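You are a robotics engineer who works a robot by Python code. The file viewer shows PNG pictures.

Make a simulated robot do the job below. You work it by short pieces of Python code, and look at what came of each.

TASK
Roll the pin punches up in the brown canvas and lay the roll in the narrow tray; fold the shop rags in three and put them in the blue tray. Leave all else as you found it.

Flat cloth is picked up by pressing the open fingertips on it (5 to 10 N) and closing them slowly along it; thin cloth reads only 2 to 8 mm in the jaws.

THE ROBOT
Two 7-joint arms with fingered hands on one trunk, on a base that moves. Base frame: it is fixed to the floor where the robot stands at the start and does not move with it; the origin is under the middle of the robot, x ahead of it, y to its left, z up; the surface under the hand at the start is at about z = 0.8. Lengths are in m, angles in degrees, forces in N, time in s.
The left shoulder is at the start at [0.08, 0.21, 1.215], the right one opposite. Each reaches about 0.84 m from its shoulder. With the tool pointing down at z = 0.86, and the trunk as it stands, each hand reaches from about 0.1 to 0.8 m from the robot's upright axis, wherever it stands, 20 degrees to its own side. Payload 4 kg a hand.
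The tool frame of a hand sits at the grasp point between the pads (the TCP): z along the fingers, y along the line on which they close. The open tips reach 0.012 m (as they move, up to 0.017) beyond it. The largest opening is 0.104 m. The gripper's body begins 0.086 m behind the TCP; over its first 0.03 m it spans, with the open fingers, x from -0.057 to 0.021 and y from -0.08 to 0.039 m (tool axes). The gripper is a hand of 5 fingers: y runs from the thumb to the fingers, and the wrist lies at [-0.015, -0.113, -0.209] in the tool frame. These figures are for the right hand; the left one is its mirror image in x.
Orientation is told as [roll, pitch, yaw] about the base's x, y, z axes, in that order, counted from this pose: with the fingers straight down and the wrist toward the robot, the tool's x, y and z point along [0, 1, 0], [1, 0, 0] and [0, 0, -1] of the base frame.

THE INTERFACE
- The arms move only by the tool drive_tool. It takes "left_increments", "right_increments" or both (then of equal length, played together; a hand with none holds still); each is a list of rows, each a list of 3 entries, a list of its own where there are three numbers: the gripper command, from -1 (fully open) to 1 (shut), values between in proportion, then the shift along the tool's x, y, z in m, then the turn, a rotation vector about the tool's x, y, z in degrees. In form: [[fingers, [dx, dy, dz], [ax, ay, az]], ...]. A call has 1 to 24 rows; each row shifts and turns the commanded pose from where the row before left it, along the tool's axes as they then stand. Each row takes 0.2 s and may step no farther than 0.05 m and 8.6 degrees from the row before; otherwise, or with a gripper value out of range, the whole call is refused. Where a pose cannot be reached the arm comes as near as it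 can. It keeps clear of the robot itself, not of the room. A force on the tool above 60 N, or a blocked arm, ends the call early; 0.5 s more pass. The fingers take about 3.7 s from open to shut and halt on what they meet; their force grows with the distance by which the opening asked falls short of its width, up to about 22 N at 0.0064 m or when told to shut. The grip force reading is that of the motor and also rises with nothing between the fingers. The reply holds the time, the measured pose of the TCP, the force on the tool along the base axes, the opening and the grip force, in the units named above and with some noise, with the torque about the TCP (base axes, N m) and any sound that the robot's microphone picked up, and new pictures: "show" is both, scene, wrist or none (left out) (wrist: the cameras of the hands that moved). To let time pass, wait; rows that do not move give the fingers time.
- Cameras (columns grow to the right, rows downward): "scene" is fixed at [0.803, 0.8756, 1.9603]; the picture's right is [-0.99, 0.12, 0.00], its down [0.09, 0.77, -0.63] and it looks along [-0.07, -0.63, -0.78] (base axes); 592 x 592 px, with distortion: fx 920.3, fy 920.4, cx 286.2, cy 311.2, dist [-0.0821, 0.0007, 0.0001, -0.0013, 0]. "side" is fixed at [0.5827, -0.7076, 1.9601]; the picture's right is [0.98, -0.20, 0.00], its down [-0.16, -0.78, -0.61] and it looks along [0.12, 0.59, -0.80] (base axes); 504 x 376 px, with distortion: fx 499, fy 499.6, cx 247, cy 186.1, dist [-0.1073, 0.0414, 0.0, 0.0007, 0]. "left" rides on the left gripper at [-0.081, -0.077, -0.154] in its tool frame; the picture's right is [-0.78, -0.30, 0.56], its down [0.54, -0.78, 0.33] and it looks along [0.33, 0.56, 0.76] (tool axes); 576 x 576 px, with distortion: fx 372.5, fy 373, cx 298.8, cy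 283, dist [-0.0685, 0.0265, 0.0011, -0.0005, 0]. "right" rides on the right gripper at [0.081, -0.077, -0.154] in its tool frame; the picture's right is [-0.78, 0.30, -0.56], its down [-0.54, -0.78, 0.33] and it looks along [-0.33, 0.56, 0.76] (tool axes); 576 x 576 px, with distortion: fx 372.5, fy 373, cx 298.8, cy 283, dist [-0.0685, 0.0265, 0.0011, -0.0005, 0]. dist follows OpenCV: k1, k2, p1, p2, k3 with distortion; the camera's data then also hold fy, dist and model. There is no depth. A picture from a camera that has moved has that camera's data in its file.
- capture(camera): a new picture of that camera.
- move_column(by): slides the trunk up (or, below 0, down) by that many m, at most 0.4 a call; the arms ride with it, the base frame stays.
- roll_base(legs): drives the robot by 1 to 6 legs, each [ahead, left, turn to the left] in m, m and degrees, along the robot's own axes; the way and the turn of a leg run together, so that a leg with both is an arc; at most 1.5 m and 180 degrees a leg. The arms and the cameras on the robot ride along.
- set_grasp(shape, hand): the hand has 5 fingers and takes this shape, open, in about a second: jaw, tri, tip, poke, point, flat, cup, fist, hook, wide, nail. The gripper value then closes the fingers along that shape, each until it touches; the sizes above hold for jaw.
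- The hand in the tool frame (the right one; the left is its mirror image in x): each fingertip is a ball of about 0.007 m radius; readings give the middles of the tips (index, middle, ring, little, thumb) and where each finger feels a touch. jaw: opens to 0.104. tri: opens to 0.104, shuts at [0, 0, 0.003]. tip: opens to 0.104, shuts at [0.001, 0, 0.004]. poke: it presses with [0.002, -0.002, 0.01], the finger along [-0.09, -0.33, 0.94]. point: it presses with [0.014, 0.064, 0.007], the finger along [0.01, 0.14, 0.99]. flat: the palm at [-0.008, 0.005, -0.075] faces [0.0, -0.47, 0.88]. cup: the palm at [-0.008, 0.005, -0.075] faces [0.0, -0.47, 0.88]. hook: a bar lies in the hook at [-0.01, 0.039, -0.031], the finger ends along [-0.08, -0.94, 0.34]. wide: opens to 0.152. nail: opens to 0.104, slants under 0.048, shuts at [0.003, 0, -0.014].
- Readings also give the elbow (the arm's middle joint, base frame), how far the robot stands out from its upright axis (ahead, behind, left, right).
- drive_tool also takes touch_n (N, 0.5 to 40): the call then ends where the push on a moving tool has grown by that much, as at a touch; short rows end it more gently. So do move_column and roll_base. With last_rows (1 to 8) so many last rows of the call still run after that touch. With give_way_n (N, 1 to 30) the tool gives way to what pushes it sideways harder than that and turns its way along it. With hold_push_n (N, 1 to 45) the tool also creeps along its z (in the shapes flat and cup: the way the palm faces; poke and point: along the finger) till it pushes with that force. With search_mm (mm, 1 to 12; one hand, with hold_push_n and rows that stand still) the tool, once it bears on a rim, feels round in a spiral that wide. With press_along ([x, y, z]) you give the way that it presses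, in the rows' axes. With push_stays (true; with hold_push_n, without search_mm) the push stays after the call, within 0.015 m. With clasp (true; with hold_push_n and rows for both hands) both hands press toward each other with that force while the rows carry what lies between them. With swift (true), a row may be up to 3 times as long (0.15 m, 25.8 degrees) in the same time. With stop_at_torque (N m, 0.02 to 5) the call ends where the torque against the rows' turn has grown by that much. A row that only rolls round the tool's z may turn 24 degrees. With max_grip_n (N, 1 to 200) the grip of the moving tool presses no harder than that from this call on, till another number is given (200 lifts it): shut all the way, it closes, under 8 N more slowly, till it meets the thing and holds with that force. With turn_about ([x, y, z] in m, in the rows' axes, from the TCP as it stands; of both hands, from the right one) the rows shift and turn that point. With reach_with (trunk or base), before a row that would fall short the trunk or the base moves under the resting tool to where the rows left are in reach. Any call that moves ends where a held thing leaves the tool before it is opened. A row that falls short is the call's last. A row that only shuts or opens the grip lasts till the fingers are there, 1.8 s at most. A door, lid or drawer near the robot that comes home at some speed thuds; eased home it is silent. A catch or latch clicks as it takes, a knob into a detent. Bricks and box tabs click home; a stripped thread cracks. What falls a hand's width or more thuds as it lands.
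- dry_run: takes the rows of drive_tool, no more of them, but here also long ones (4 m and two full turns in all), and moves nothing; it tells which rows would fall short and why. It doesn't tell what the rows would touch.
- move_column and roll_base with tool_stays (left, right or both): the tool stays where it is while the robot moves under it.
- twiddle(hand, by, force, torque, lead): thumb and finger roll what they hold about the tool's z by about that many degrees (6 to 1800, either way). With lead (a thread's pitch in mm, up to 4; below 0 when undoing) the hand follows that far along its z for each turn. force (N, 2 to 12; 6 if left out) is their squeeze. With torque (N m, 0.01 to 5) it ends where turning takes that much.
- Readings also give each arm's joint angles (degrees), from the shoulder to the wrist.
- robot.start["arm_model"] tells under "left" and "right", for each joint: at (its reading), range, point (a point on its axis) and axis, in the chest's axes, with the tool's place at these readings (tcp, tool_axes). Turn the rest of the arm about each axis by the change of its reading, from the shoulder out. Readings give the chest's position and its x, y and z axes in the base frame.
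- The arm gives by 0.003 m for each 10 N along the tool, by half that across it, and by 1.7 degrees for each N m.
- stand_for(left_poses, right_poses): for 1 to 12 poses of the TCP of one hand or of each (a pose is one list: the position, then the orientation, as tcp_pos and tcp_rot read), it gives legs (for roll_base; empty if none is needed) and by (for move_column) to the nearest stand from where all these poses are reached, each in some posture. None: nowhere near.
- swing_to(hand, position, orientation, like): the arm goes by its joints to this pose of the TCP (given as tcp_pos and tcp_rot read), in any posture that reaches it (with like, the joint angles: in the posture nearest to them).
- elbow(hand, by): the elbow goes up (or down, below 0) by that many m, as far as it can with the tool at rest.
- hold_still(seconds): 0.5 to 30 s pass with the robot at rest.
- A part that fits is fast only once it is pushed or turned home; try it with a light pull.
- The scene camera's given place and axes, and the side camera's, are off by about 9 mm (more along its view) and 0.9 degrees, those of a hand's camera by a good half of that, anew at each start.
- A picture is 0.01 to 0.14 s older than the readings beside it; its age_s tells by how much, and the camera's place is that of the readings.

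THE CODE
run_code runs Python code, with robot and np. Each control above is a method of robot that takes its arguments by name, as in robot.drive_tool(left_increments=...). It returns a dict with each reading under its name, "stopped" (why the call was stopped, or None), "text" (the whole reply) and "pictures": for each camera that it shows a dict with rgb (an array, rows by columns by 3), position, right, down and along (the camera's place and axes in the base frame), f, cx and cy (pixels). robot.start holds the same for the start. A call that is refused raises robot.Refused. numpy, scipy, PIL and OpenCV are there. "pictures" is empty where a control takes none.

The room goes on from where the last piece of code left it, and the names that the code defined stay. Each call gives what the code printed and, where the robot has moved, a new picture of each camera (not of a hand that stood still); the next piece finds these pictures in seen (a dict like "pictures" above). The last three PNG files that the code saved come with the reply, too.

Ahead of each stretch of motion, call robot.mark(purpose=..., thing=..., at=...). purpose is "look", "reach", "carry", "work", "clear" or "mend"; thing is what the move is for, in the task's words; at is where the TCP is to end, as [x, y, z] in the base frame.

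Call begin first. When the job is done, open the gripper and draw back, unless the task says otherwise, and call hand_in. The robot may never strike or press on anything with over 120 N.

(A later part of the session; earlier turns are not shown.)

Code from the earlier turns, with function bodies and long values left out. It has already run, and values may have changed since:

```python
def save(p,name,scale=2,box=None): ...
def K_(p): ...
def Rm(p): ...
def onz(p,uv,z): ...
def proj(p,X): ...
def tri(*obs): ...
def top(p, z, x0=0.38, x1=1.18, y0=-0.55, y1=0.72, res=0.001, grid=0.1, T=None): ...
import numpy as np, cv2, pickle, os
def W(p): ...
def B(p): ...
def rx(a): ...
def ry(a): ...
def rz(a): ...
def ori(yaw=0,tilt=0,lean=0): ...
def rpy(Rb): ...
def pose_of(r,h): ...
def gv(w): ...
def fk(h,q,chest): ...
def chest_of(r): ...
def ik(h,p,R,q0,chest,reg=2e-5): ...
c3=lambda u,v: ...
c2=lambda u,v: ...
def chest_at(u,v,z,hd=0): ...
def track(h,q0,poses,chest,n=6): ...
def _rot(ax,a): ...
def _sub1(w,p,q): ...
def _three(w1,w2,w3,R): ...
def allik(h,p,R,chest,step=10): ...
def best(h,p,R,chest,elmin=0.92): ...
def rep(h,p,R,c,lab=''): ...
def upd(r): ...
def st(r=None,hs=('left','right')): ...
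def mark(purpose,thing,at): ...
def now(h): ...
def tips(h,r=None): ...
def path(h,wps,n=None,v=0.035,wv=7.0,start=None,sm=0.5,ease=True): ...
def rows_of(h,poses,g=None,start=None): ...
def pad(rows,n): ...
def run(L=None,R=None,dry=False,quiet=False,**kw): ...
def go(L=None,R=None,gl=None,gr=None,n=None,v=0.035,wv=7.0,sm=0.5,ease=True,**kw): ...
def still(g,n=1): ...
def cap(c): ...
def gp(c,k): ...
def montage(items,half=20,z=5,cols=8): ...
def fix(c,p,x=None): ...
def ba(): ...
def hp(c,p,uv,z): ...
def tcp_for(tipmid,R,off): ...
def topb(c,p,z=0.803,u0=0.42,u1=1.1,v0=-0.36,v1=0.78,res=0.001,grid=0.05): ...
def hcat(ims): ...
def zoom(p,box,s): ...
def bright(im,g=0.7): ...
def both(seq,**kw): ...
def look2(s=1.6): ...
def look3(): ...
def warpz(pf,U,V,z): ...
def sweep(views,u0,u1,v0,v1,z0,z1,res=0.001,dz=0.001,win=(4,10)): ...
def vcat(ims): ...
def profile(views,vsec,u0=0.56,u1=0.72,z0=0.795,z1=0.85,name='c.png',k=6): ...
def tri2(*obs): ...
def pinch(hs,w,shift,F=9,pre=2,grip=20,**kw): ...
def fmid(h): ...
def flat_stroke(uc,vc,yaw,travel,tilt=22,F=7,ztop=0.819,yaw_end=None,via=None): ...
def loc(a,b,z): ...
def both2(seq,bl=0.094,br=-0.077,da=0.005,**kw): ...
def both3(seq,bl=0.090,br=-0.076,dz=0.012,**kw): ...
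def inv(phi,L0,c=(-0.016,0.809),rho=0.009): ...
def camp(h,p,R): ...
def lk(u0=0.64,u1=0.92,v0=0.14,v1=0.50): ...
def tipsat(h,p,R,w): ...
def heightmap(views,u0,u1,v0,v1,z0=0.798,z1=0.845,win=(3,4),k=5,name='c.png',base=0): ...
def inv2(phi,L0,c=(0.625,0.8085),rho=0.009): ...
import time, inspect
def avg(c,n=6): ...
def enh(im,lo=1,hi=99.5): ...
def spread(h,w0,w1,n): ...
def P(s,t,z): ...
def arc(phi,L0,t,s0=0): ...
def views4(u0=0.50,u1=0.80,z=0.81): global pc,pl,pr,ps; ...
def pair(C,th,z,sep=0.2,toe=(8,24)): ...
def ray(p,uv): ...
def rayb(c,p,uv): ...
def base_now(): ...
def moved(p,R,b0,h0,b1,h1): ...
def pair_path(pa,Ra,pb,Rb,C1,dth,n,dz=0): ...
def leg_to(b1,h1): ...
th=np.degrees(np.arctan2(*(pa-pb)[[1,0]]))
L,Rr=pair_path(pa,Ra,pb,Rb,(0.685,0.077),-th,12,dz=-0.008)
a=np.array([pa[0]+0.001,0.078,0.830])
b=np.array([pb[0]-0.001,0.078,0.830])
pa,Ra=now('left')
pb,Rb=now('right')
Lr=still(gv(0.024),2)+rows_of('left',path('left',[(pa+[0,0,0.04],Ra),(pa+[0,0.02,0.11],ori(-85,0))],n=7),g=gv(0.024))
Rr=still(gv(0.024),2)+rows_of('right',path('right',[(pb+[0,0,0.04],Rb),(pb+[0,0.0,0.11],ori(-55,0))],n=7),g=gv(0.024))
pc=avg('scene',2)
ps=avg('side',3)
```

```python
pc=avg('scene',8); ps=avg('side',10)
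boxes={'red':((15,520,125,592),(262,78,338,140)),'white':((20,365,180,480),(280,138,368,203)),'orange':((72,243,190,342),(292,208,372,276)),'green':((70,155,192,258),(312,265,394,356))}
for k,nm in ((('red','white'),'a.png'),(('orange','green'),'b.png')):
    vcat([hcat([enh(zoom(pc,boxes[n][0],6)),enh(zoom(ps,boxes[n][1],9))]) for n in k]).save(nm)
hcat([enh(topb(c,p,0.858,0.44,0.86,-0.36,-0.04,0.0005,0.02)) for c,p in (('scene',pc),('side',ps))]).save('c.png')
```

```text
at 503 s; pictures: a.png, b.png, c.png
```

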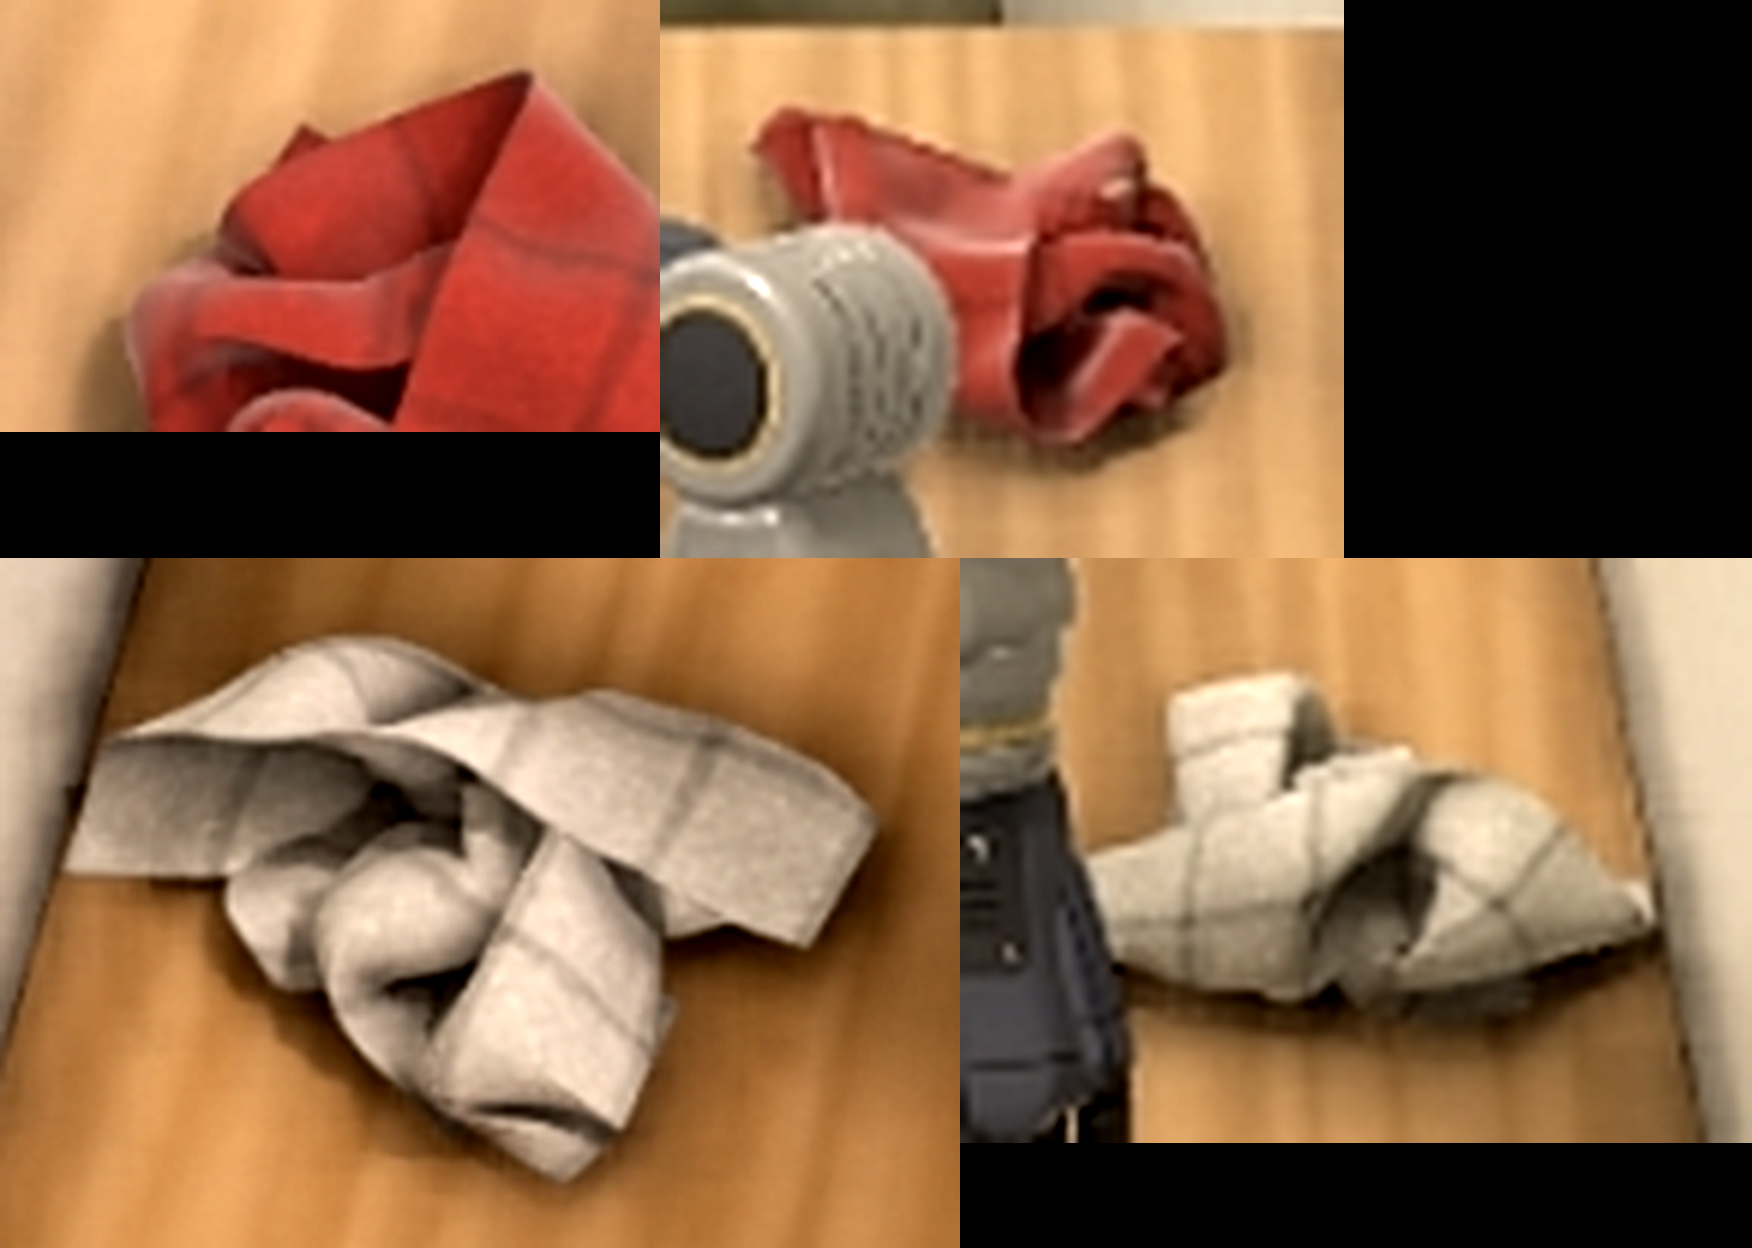

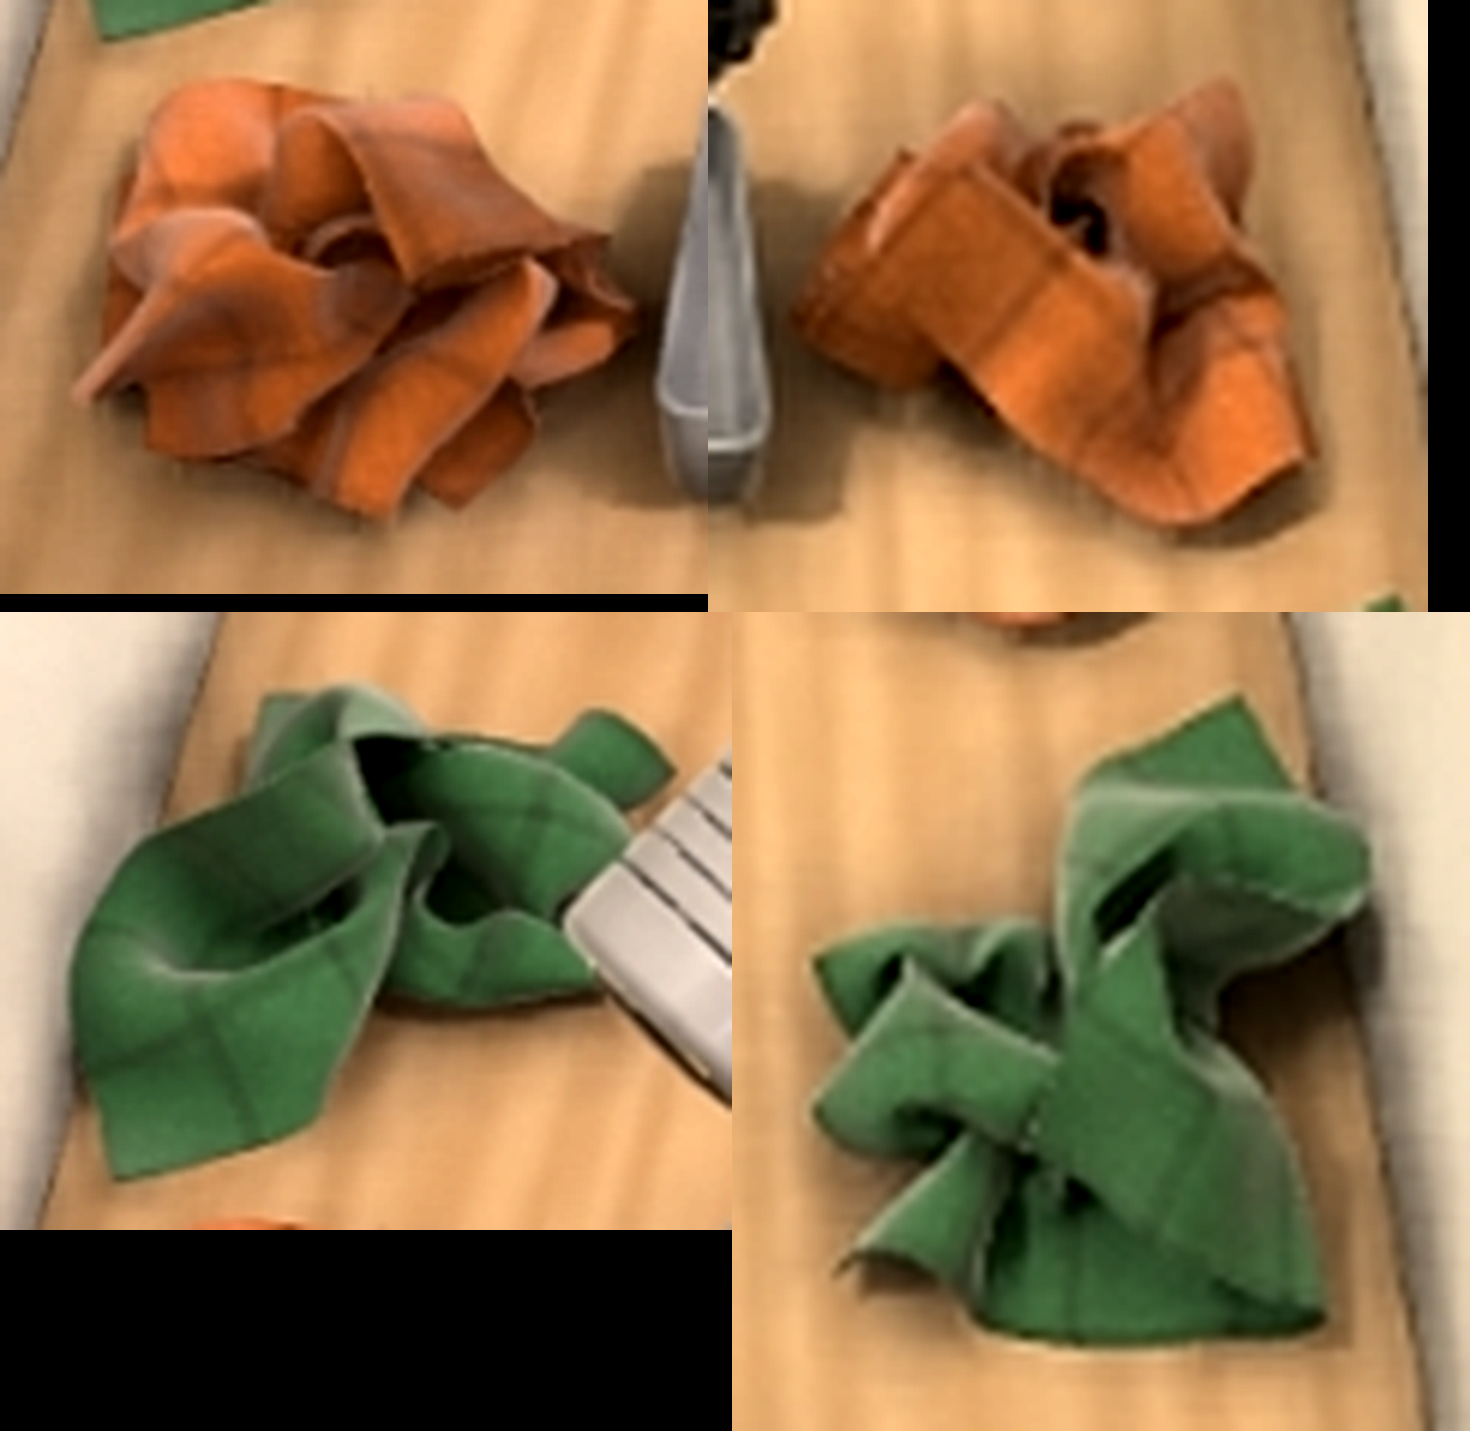

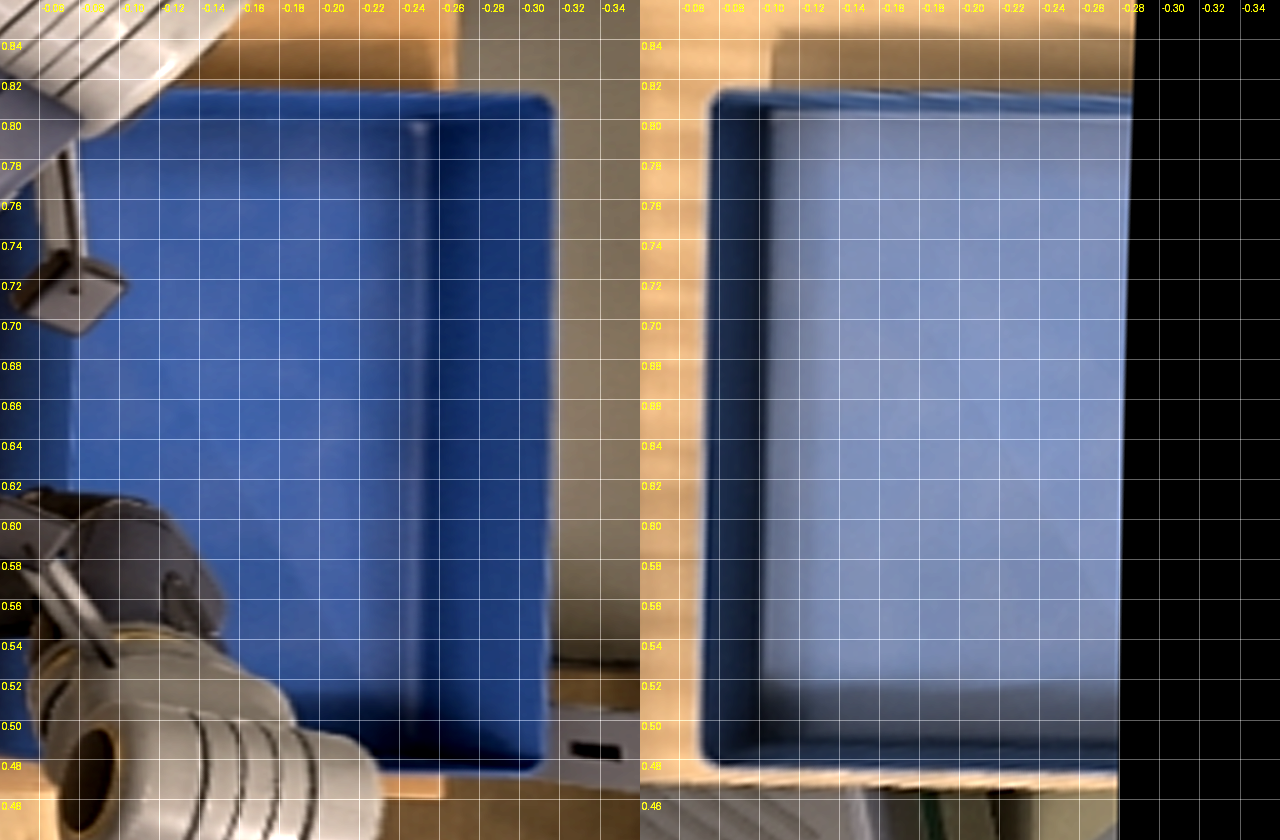

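```python
def pairT(C,th,z,sep=0.25,toe=(10,10),tilt=0):
    t=np.array([-np.sin(np.radians(th)),np.cos(np.radians(th))])
    return (np.r_[np.array(C)+t*sep/2,z],ori(th-toe[0],tilt)),(np.r_[np.array(C)-t*sep/2,z],ori(th+toe[1],tilt))
t0=time.time()
for hd in (-35,-45,-55):
  for u in (0.2,0.26):
    for v in (0.05,0.12,0.19):
        c=chest_at(u,v,1.286,hd); m=[]; el=[]
        for C,z,tl in (((0.645,-0.14),1.16,25),((0.645,-0.29),0.92,5),((0.645,-0.19),0.84,0)):
            a,b=pairT(C,-91,z,0.25,(0,20),tl)
            for h,(p,R) in (('left',a),('right',b)):
                s=best(h,p,R,c); m.append(-1 if s is None else round(s[0]))
        m2=[]
        for p,yaw in (([0.95,0.1,0.85],-20),([1.0,-0.08,0.84],-30),([0.9,0.3,0.83],0),([0.92,0.55,0.84],20)):
            s=best('left',np.array(p),ori(yaw,15),c); m2.append(-1 if s is None else round(s[0]))
        print(hd,u,v,m,m2)
print(time.time()-t0)
```

```text
-35 0.2 0.05 [51, 1, 37, 25, 45, 25] [60, 22, 66, 26]
-35 0.2 0.12 [53, 2, 3, 29, 27, 28] [58, -1, 71, 45]
-35 0.2 0.19 [53, 3, -1, 37, -1, 36] [52, -1, 72, 56]
-35 0.26 0.05 [50, -1, 54, 24, 61, 28] [70, 47, 66, 45]
-35 0.26 0.12 [56, -1, 34, 28, 47, 33] [72, 36, 62, 60]
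-35 0.26 0.19 [56, 1, -1, 36, 24, 38] [68, 16, 60, 70]
-45 0.2 0.05 [41, 2, 51, 26, 57, 27] [65, 36, 65, 20]
-45 0.2 0.12 [50, 3, 32, 31, 43, 30] [64, 25, 71, 43]
-45 0.2 0.19 [55, 5, -1, 37, 22, 36] [61, -1, 69, 56]
-45 0.26 0.05 [38, -1, 64, 23, 54, 23] [65, 56, 63, 36]
-45 0.26 0.12 [48, 2, 50, 31, 59, 31] [66, 48, 60, 53]
-45 0.26 0.19 [57, 3, 24, 36, 42, 39] [70, 35, 57, 68]
-55 0.2 0.05 [30, 4, 57, 29, 48, 32] [63, 45, 59, 4]
-55 0.2 0.12 [38, 5, 47, 34, 55, 35] [68, 37, 67, 31]
-55 0.2 0.19 [48, 8, 23, 40, 39, 39] [66, 24, 67, 48]
-55 0.26 0.05 [28, 2, 55, 25, 45, 27] [61, 63, 55, 16]
-55 0.26 0.12 [37, 3, 61, 31, 55, 30] [63, 57, 61, 35]
-55 0.26 0.19 [48, 6, 43, 38, 55, 38] [65, 47, 56, 53]
3.681286334991455
at 503 s; pictures: none, as the robot has not moved
```

```python
for hd,u,v in ((-45,0.24,0.10),(-50,0.24,0.12),(-55,0.24,0.14),(-50,0.2,0.10)):
  for zc in (1.286,1.35):
    for tl in (35,50,65):
        c=chest_at(u,v,zc,hd); m=[]
        for C,z,t_ in (((0.645,-0.14),1.16,tl),((0.645,-0.2),1.04,tl*0.6),((0.645,-0.29),0.92,5),((0.645,-0.19),0.84,0)):
            a,b=pairT(C,-91,z,0.25,(0,20),t_)
            for h,(p,R) in (('left',a),('right',b)):
                s=best(h,p,R,c); m.append(-1 if s is None else round(s[0]))
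        m2=[]
        for p,yaw in (([0.95,0.1,0.85],-20),([1.0,-0.08,0.84],-30),([0.9,0.3,0.83],0),([0.92,0.55,0.84],20)):
            s=best('left',np.array(p),ori(yaw,15),c); m2.append(-1 if s is None else round(s[0]))
        print(hd,u,v,zc,tl,m,m2)
print(B([0.803,0.8756,1.9603]),B([0.5827,-0.7076,1.9601]))
```

```text
-45 0.24 0.1 1.286 35 [47, -1, 55, 15, 50, 27, 58, 30] [70, 45, 65, 47]
-45 0.24 0.1 1.286 50 [50, -1, 55, 10, 50, 27, 58, 30] [70, 45, 65, 47]
-45 0.24 0.1 1.286 65 [49, -1, 58, 17, 50, 27, 58, 30] [70, 45, 65, 47]
-45 0.24 0.1 1.35 35 [47, 7, 57, 15, 40, 40, 46, 36] [62, 27, 67, 32]
-45 0.24 0.1 1.35 50 [50, -1, 56, 19, 40, 40, 46, 36] [62, 27, 67, 32]
-45 0.24 0.1 1.35 65 [49, -1, 59, 21, 40, 40, 46, 36] [62, 27, 67, 32]
-50 0.24 0.12 1.286 35 [44, -1, 53, 16, 51, 30, 60, 29] [69, 47, 64, 43]
-50 0.24 0.12 1.286 50 [46, -1, 54, 10, 51, 30, 60, 29] [69, 47, 64, 43]
-50 0.24 0.12 1.286 65 [50, -1, 53, 15, 51, 30, 60, 29] [69, 47, 64, 43]
-50 0.24 0.12 1.35 35 [43, 7, 55, 18, 41, 39, 47, 39] [64, 30, 69, 35]
-50 0.24 0.12 1.35 50 [44, -1, 57, 24, 41, 39, 47, 39] [64, 30, 69, 35]
-50 0.24 0.12 1.35 65 [46, -1, 55, 28, 41, 39, 47, 39] [64, 30, 69, 35]
-55 0.24 0.14 1.286 35 [40, 3, 49, 17, 52, 34, 58, 32] [68, 48, 62, 39]
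-55 0.24 0.14 1.286 50 [44, -1, 50, 14, 52, 34, 58, 32] [68, 48, 62, 39]
-55 0.24 0.14 1.286 65 [51, -1, 54, 20, 52, 34, 58, 32] [68, 48, 62, 39]
-55 0.24 0.14 1.35 35 [44, 7, 52, 17, 43, 42, 48, 43] [65, 32, 70, 31]
-55 0.24 0.14 1.35 50 [45, -1, 52, 29, 43, 42, 48, 43] [65, 32, 70, 31]
-55 0.24 0.14 1.35 65 [47, -1, 56, 33, 43, 42, 48, 43] [65, 32, 70, 31]
-50 0.2 0.1 1.286 35 [44, 4, 51, 18, 46, 32, 53, 32] [67, 35, 67, 35]
-50 0.2 0.1 1.286 50 [46, -1, 51, 11, 46, 32, 53, 32] [67, 35, 67, 35]
-50 0.2 0.1 1.286 65 [45, -1, 52, 6, 46, 32, 53, 32] [67, 35, 67, 35]
-50 0.2 0.1 1.35 35 [42, 7, 54, 17, 35, 35, 40, 37] [54, 13, 59, 12]
-50 0.2 0.1 1.35 50 [45, -1, 54, 10, 35, 35, 40, 37] [54, 13, 59, 12]
-50 0.2 0.1 1.35 65 [45, -1, 54, 9, 35, 35, 40, 37] [54, 13, 59, 12]
[0.63   1.0073 1.9603] [ 0.7019 -0.5896  1.9601]
at 503 s; pictures: none, as the robot has not moved
```

```python
print(ori(0,0,30)[:,2],ori(0,30,0)[:,2])
for zc in (1.286,1.36):
  c=chest_at(0.24,0.12,zc,-48)
  for p in ([0.525,-0.14,1.14],[0.525,-0.28,1.14]):
    print(zc,p)
    for yaw in (-75,-55):
      for ln in (0,20,40):
        m=[]
        for tl in (0,15,30,45):
            s=best('right',np.array(p),ori(yaw,tl,ln),c); m.append(-1 if s is None else round(s[0]))
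        print('   yaw',yaw,'lean',ln,m)
```

```text
[ 0.     0.5   -0.866] [ 0.5    0.    -0.866]
1.286 [0.525, -0.14, 1.14]
   yaw -75 lean 0 [10, 3, 2, -1]
   yaw -75 lean 20 [16, 8, 4, 6]
   yaw -75 lean 40 [17, 11, 19, 23]
   yaw -55 lean 0 [15, 10, 7, 6]
   yaw -55 lean 20 [24, 20, 17, 19]
   yaw -55 lean 40 [16, 11, 11, 14]
1.286 [0.525, -0.28, 1.14]
   yaw -75 lean 0 [17, 14, 7, 19]
   yaw -75 lean 20 [25, 21, 24, 28]
   yaw -75 lean 40 [25, 20, 19, 22]
   yaw -55 lean 0 [24, 20, 22, 26]
   yaw -55 lean 20 [33, 26, 20, 19]
   yaw -55 lean 40 [30, 23, 20, 22]
1.36 [0.525, -0.14, 1.14]
   yaw -75 lean 0 [16, 11, 8, -1]
   yaw -75 lean 20 [21, 10, 19, 35]
   yaw -75 lean 40 [20, 22, 26, 32]
   yaw -55 lean 0 [21, 16, 11, 33]
   yaw -55 lean 20 [25, 21, 22, 27]
   yaw -55 lean 40 [18, 16, 19, 25]
1.36 [0.525, -0.28, 1.14]
   yaw -75 lean 0 [21, 18, 15, 26]
   yaw -75 lean 20 [32, 25, 31, 35]
   yaw -75 lean 40 [27, 24, 26, 31]
   yaw -55 lean 0 [29, 27, 31, 33]
   yaw -55 lean 20 [35, 27, 24, 27]
   yaw -55 lean 40 [32, 27, 27, 31]
at 503 s; pictures: none, as the robot has not moved
```

```python
mark('reach','orange rag',[0.95,0.11,0.86])
r=go(L=[([0.875,0.165,0.94],ori(-35,8))],v=0.03)
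pl=avg('left',4); pr=avg('right',4); pc=avg('scene',6); ps=avg('side',8)
enh(zoom(pl,(250,130,576,456),4)).save('a.png')
hcat([enh(topb(c,p,0.84,0.84,1.06,0.0,0.2,0.00035,0.02)) for c,p in (('left',pl),('scene',pc),('side',ps))]).save('b.png')
```

```text
t 505.3 stopped None
  left p [0.8741 0.1656 0.9408] lean,tilt,yaw [  0.    7.9 -35. ] F [-2.7  0.8  0.6] w 0.023 gf 0.0 q [ 11.  27.  -7.  84.   7. -66.  -5.] el [0.53 0.4  1.01]
at 505 s; pictures: scene, left, side, a.png, b.png
```

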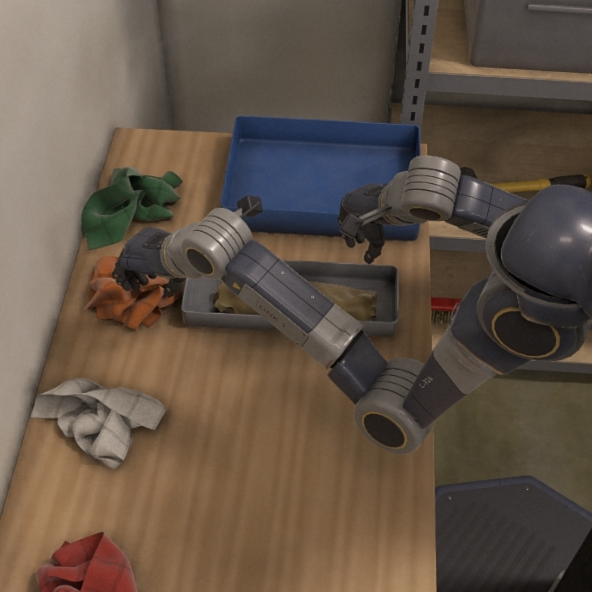

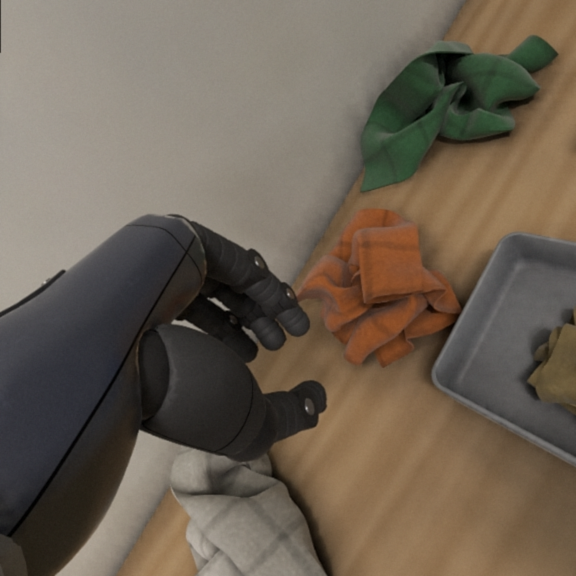

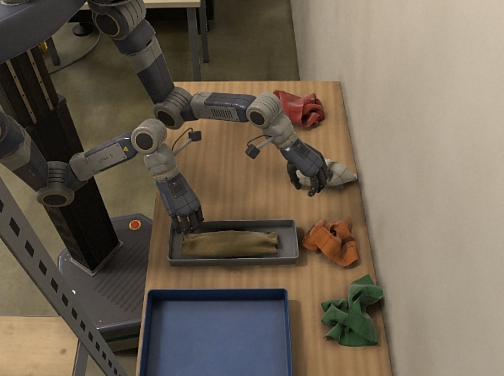

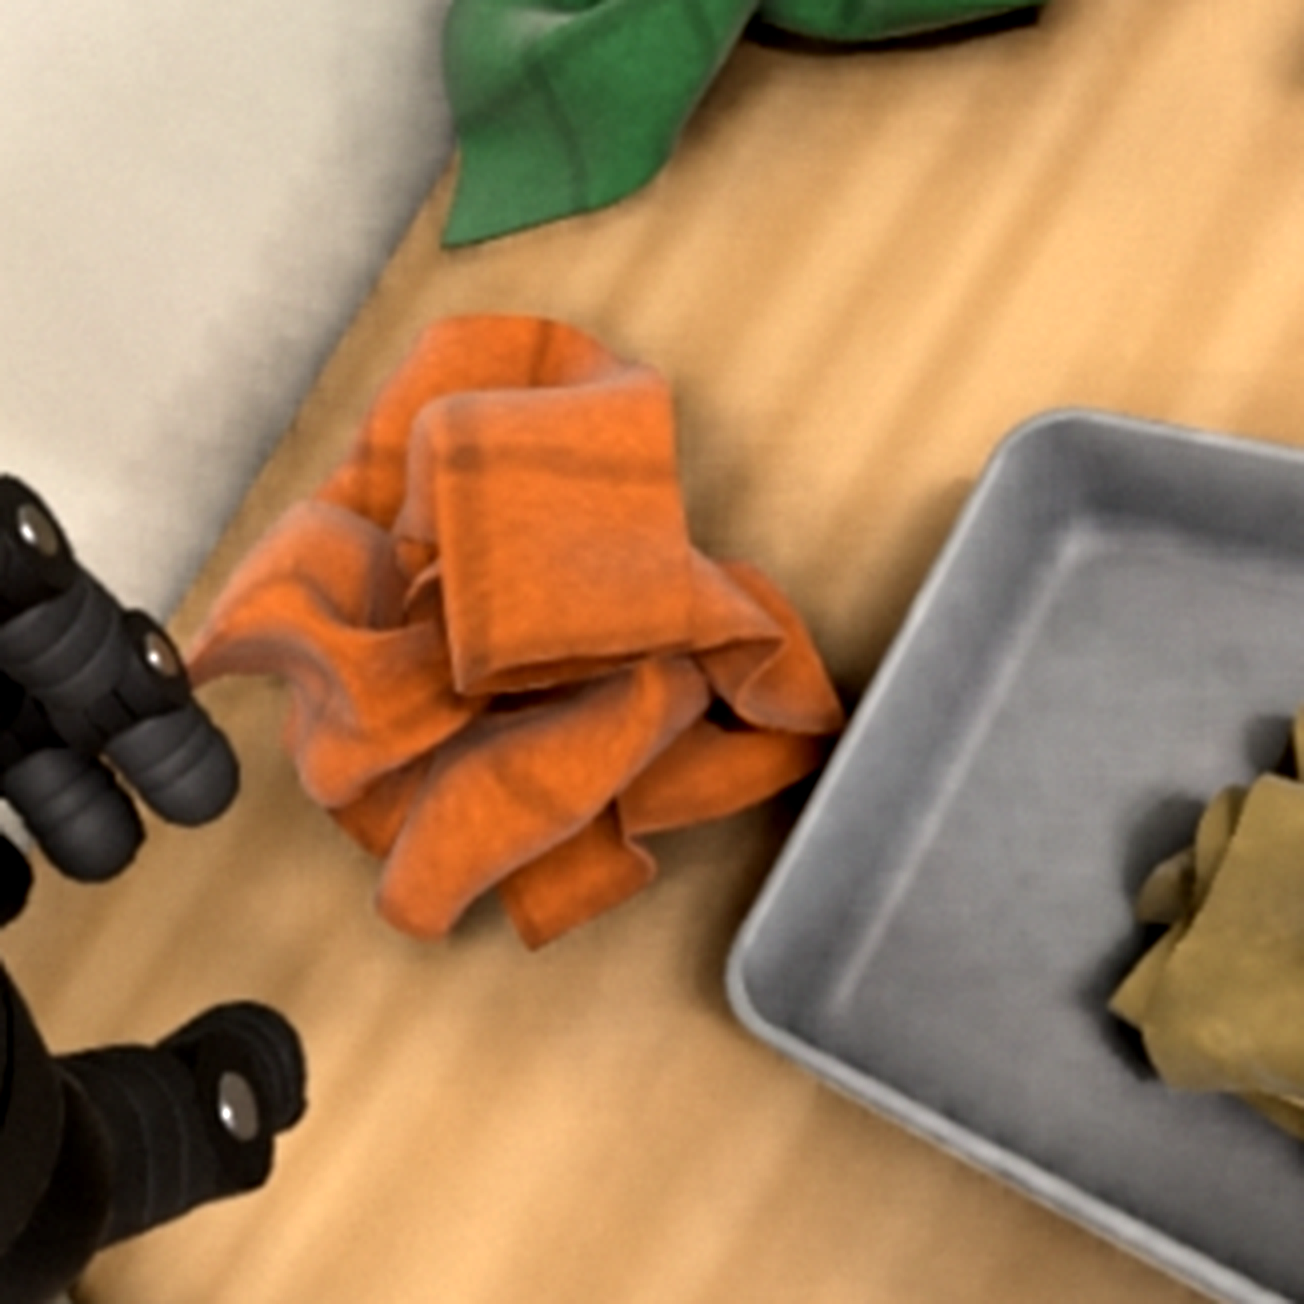

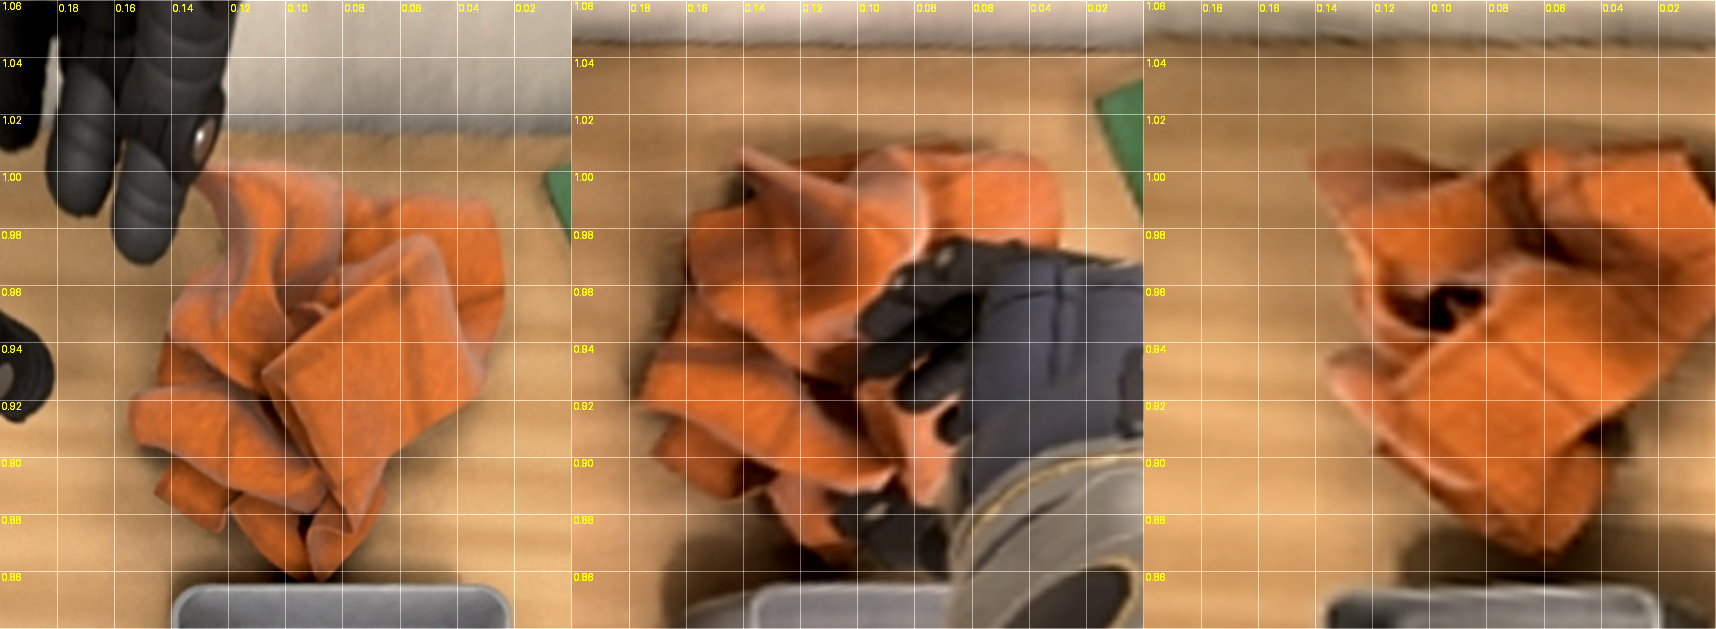

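```python
for a,b in [((366.3,302.5),(321.7,226.3)),((445,289),(311,235)),((416,223),(323,253)),((357.5,232.5),(341,240))]:
    print(tri2(('left',pl,a),('side',ps,b)))
heightmap([('left',pl),('side',ps)],0.85,1.03,0.0,0.18,z0=0.80,z1=0.88,win=(4,4),k=6,name='c.png')
```

```text
(array([0.924 , 0.1087, 0.845 ]), [0.0002, 0.0002])
(array([0.8837, 0.0791, 0.8414]), [0.0099, 0.0099])
(array([0.9206, 0.0308, 0.8409]), [0.0022, 0.0022])
(array([0.9658, 0.0579, 0.8527]), [0.0026, 0.0026])
at 505 s; pictures: c.png
```

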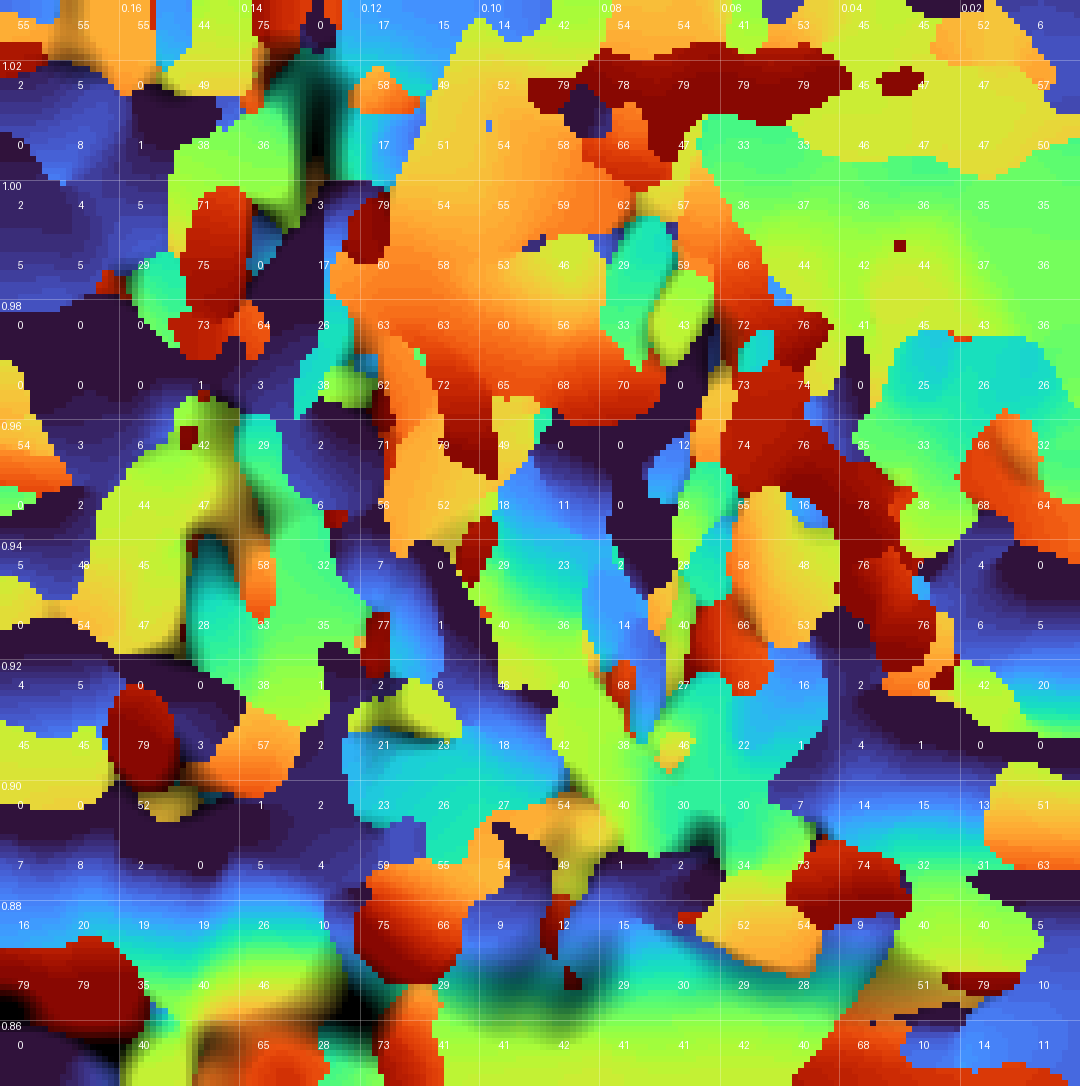

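```python
R=ori(-50,35); p=np.array([0.9185,0.0955,0.844]); zt=R[:,2]
print(tipsat('left',p,R,0.024))
mark('reach','orange rag',p)
r=go(L=[(p-zt*0.045,R),(p,R)],gl=gv(0.024),v=0.018)
pl=avg('left',2); ps=avg('side',4)
hcat([enh(zoom(pl,(200,200,460,460),3.4)),enh(zoom(ps,(280,190,380,290),8.8))]).save('a.png')
```

```text
[[0.9254 0.078  0.8516]
 [0.9386 0.0887 0.8512]
 [0.9505 0.1009 0.8555]
 [0.9586 0.1146 0.8664]
 [0.9091 0.1067 0.8301]]
t 507.4 stopped None
  left p [0.9191 0.0964 0.8431] lean,tilt,yaw [  0.4  34.9 -50. ] F [-0.9  0.6  1.2] w 0.023 gf 0.1 q [ 14.  26.  -9.  49.  82. -22. -85.] el [0.53 0.41 1.01]
at 507 s; pictures: scene, left, side, a.png
```

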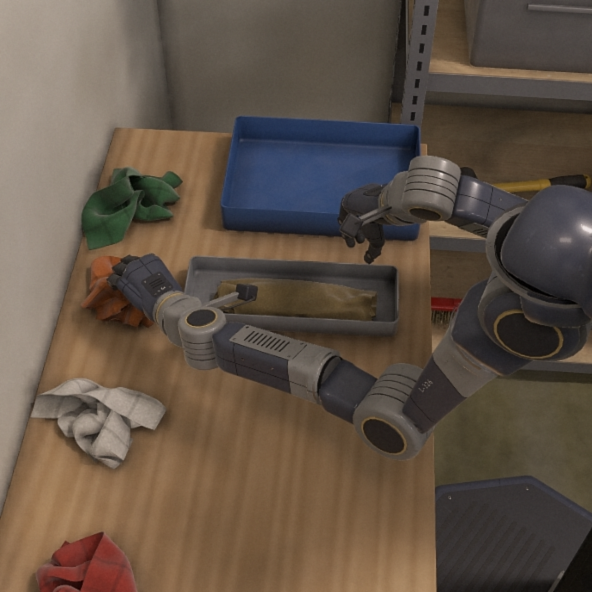

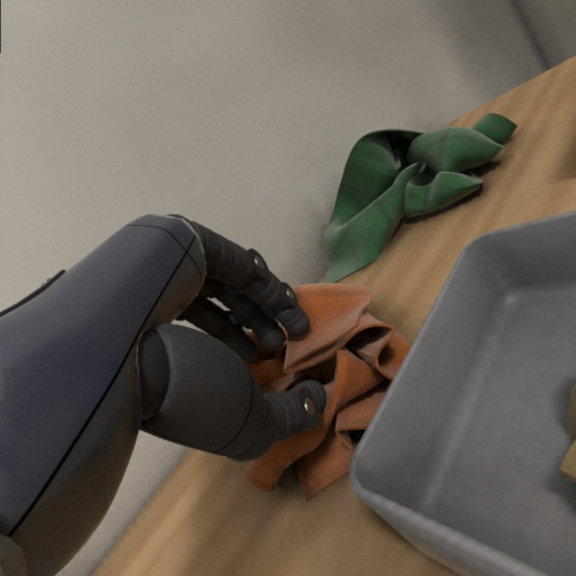

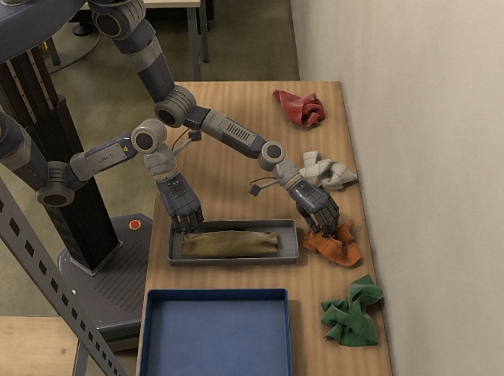

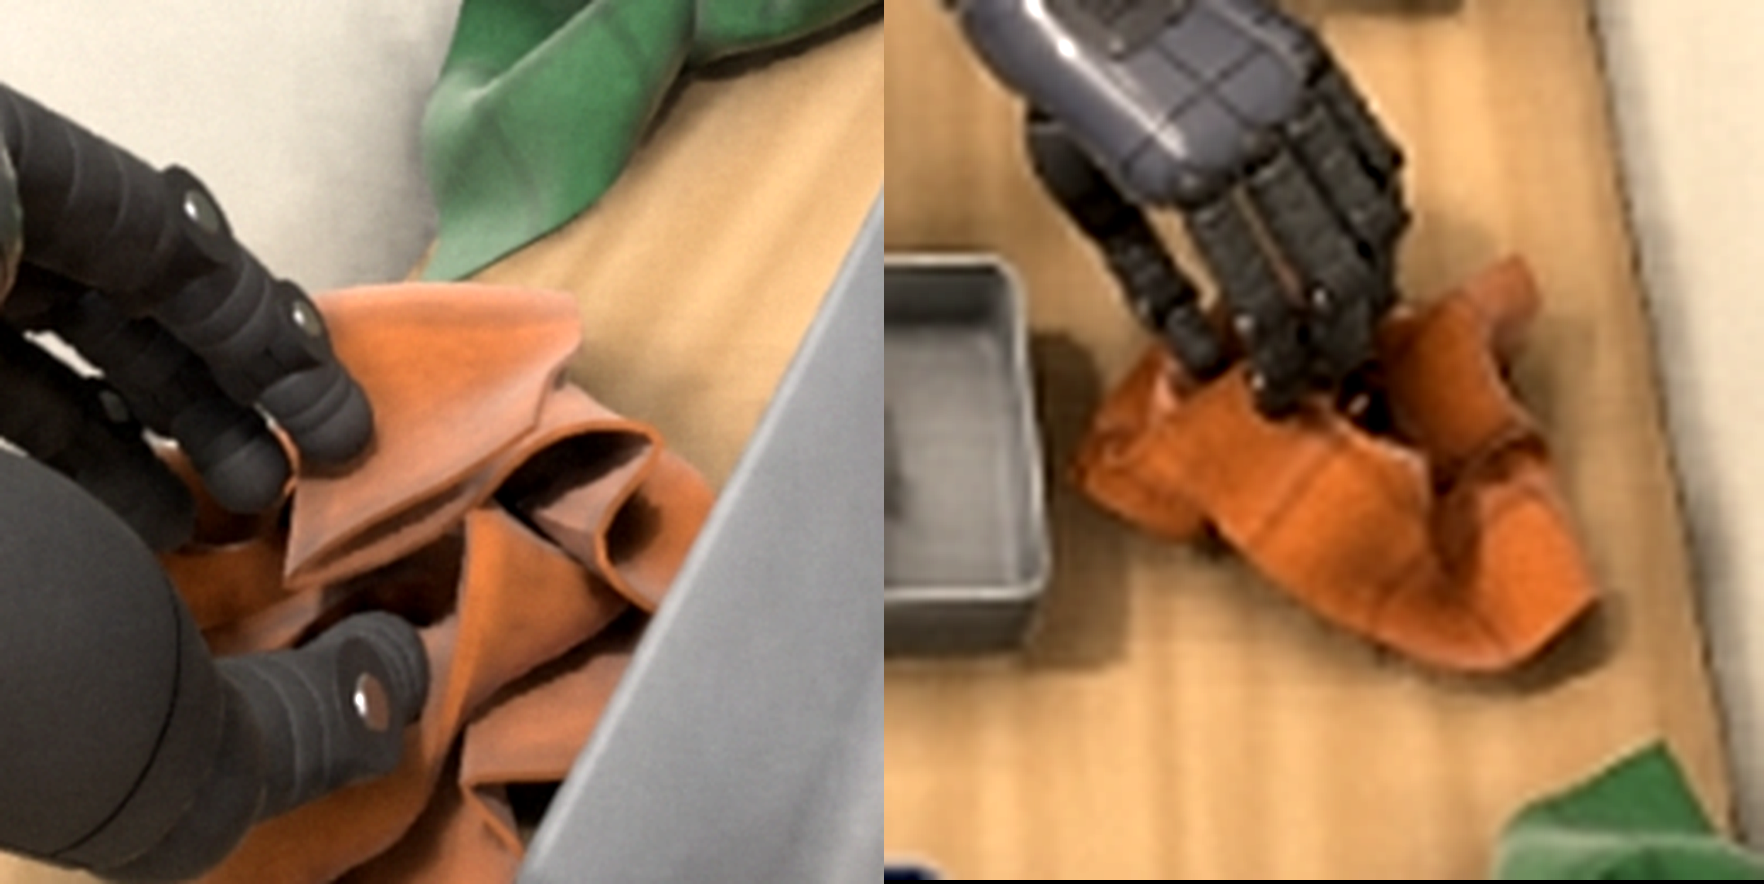

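```python
mark('work','orange rag',[0.80,0.12,1.20])
r=run([[1.0,[-0.002,0,0.002],[0,0,0]]]*2+still(1,2),None,max_grip_n=16)
p,R=now('left')
r=go(L=[(p+[-0.005,0.003,0.06],R),([0.89,0.12,1.05],ori(-50,38)),([0.84,0.14,1.19],ori(-50,42))],v=0.04)
def shots(bs=(60,60,460,460),bd=(130,40,420,330),ks=2.2,kd=3.0,n=2):
    global pl,pr,pc,ps
    pl=avg('left',1); pr=avg('right',1); pc=avg('scene',n); ps=avg('side',n+1)
    hcat([enh(zoom(pc,bs,ks)),enh(zoom(ps,bd,kd))]).save('c.png')
shots((0,60,400,460))
```

```text
t 508.7 stopped None
  left p [0.9177 0.0914 0.8399] lean,tilt,yaw [  0.4  34.9 -50.1] F [-0.5  1.2  1. ] w 0.0 gf 8.6 q [ 13.  27.  -9.  48.  84. -21. -87.] el [0.53 0.4  1.01]
t 511.6 stopped None
  left p [0.84   0.1416 1.1905] lean,tilt,yaw [ -0.3  42.2 -49.9] F [ 0.4  0.8 -0.8] w 0.0 gf 16.4 q [ 16.  32.  -6. 111.  30. -66. -15.] el [0.56 0.4  1.02]
at 515 s; pictures: scene, left, side, c.png
```

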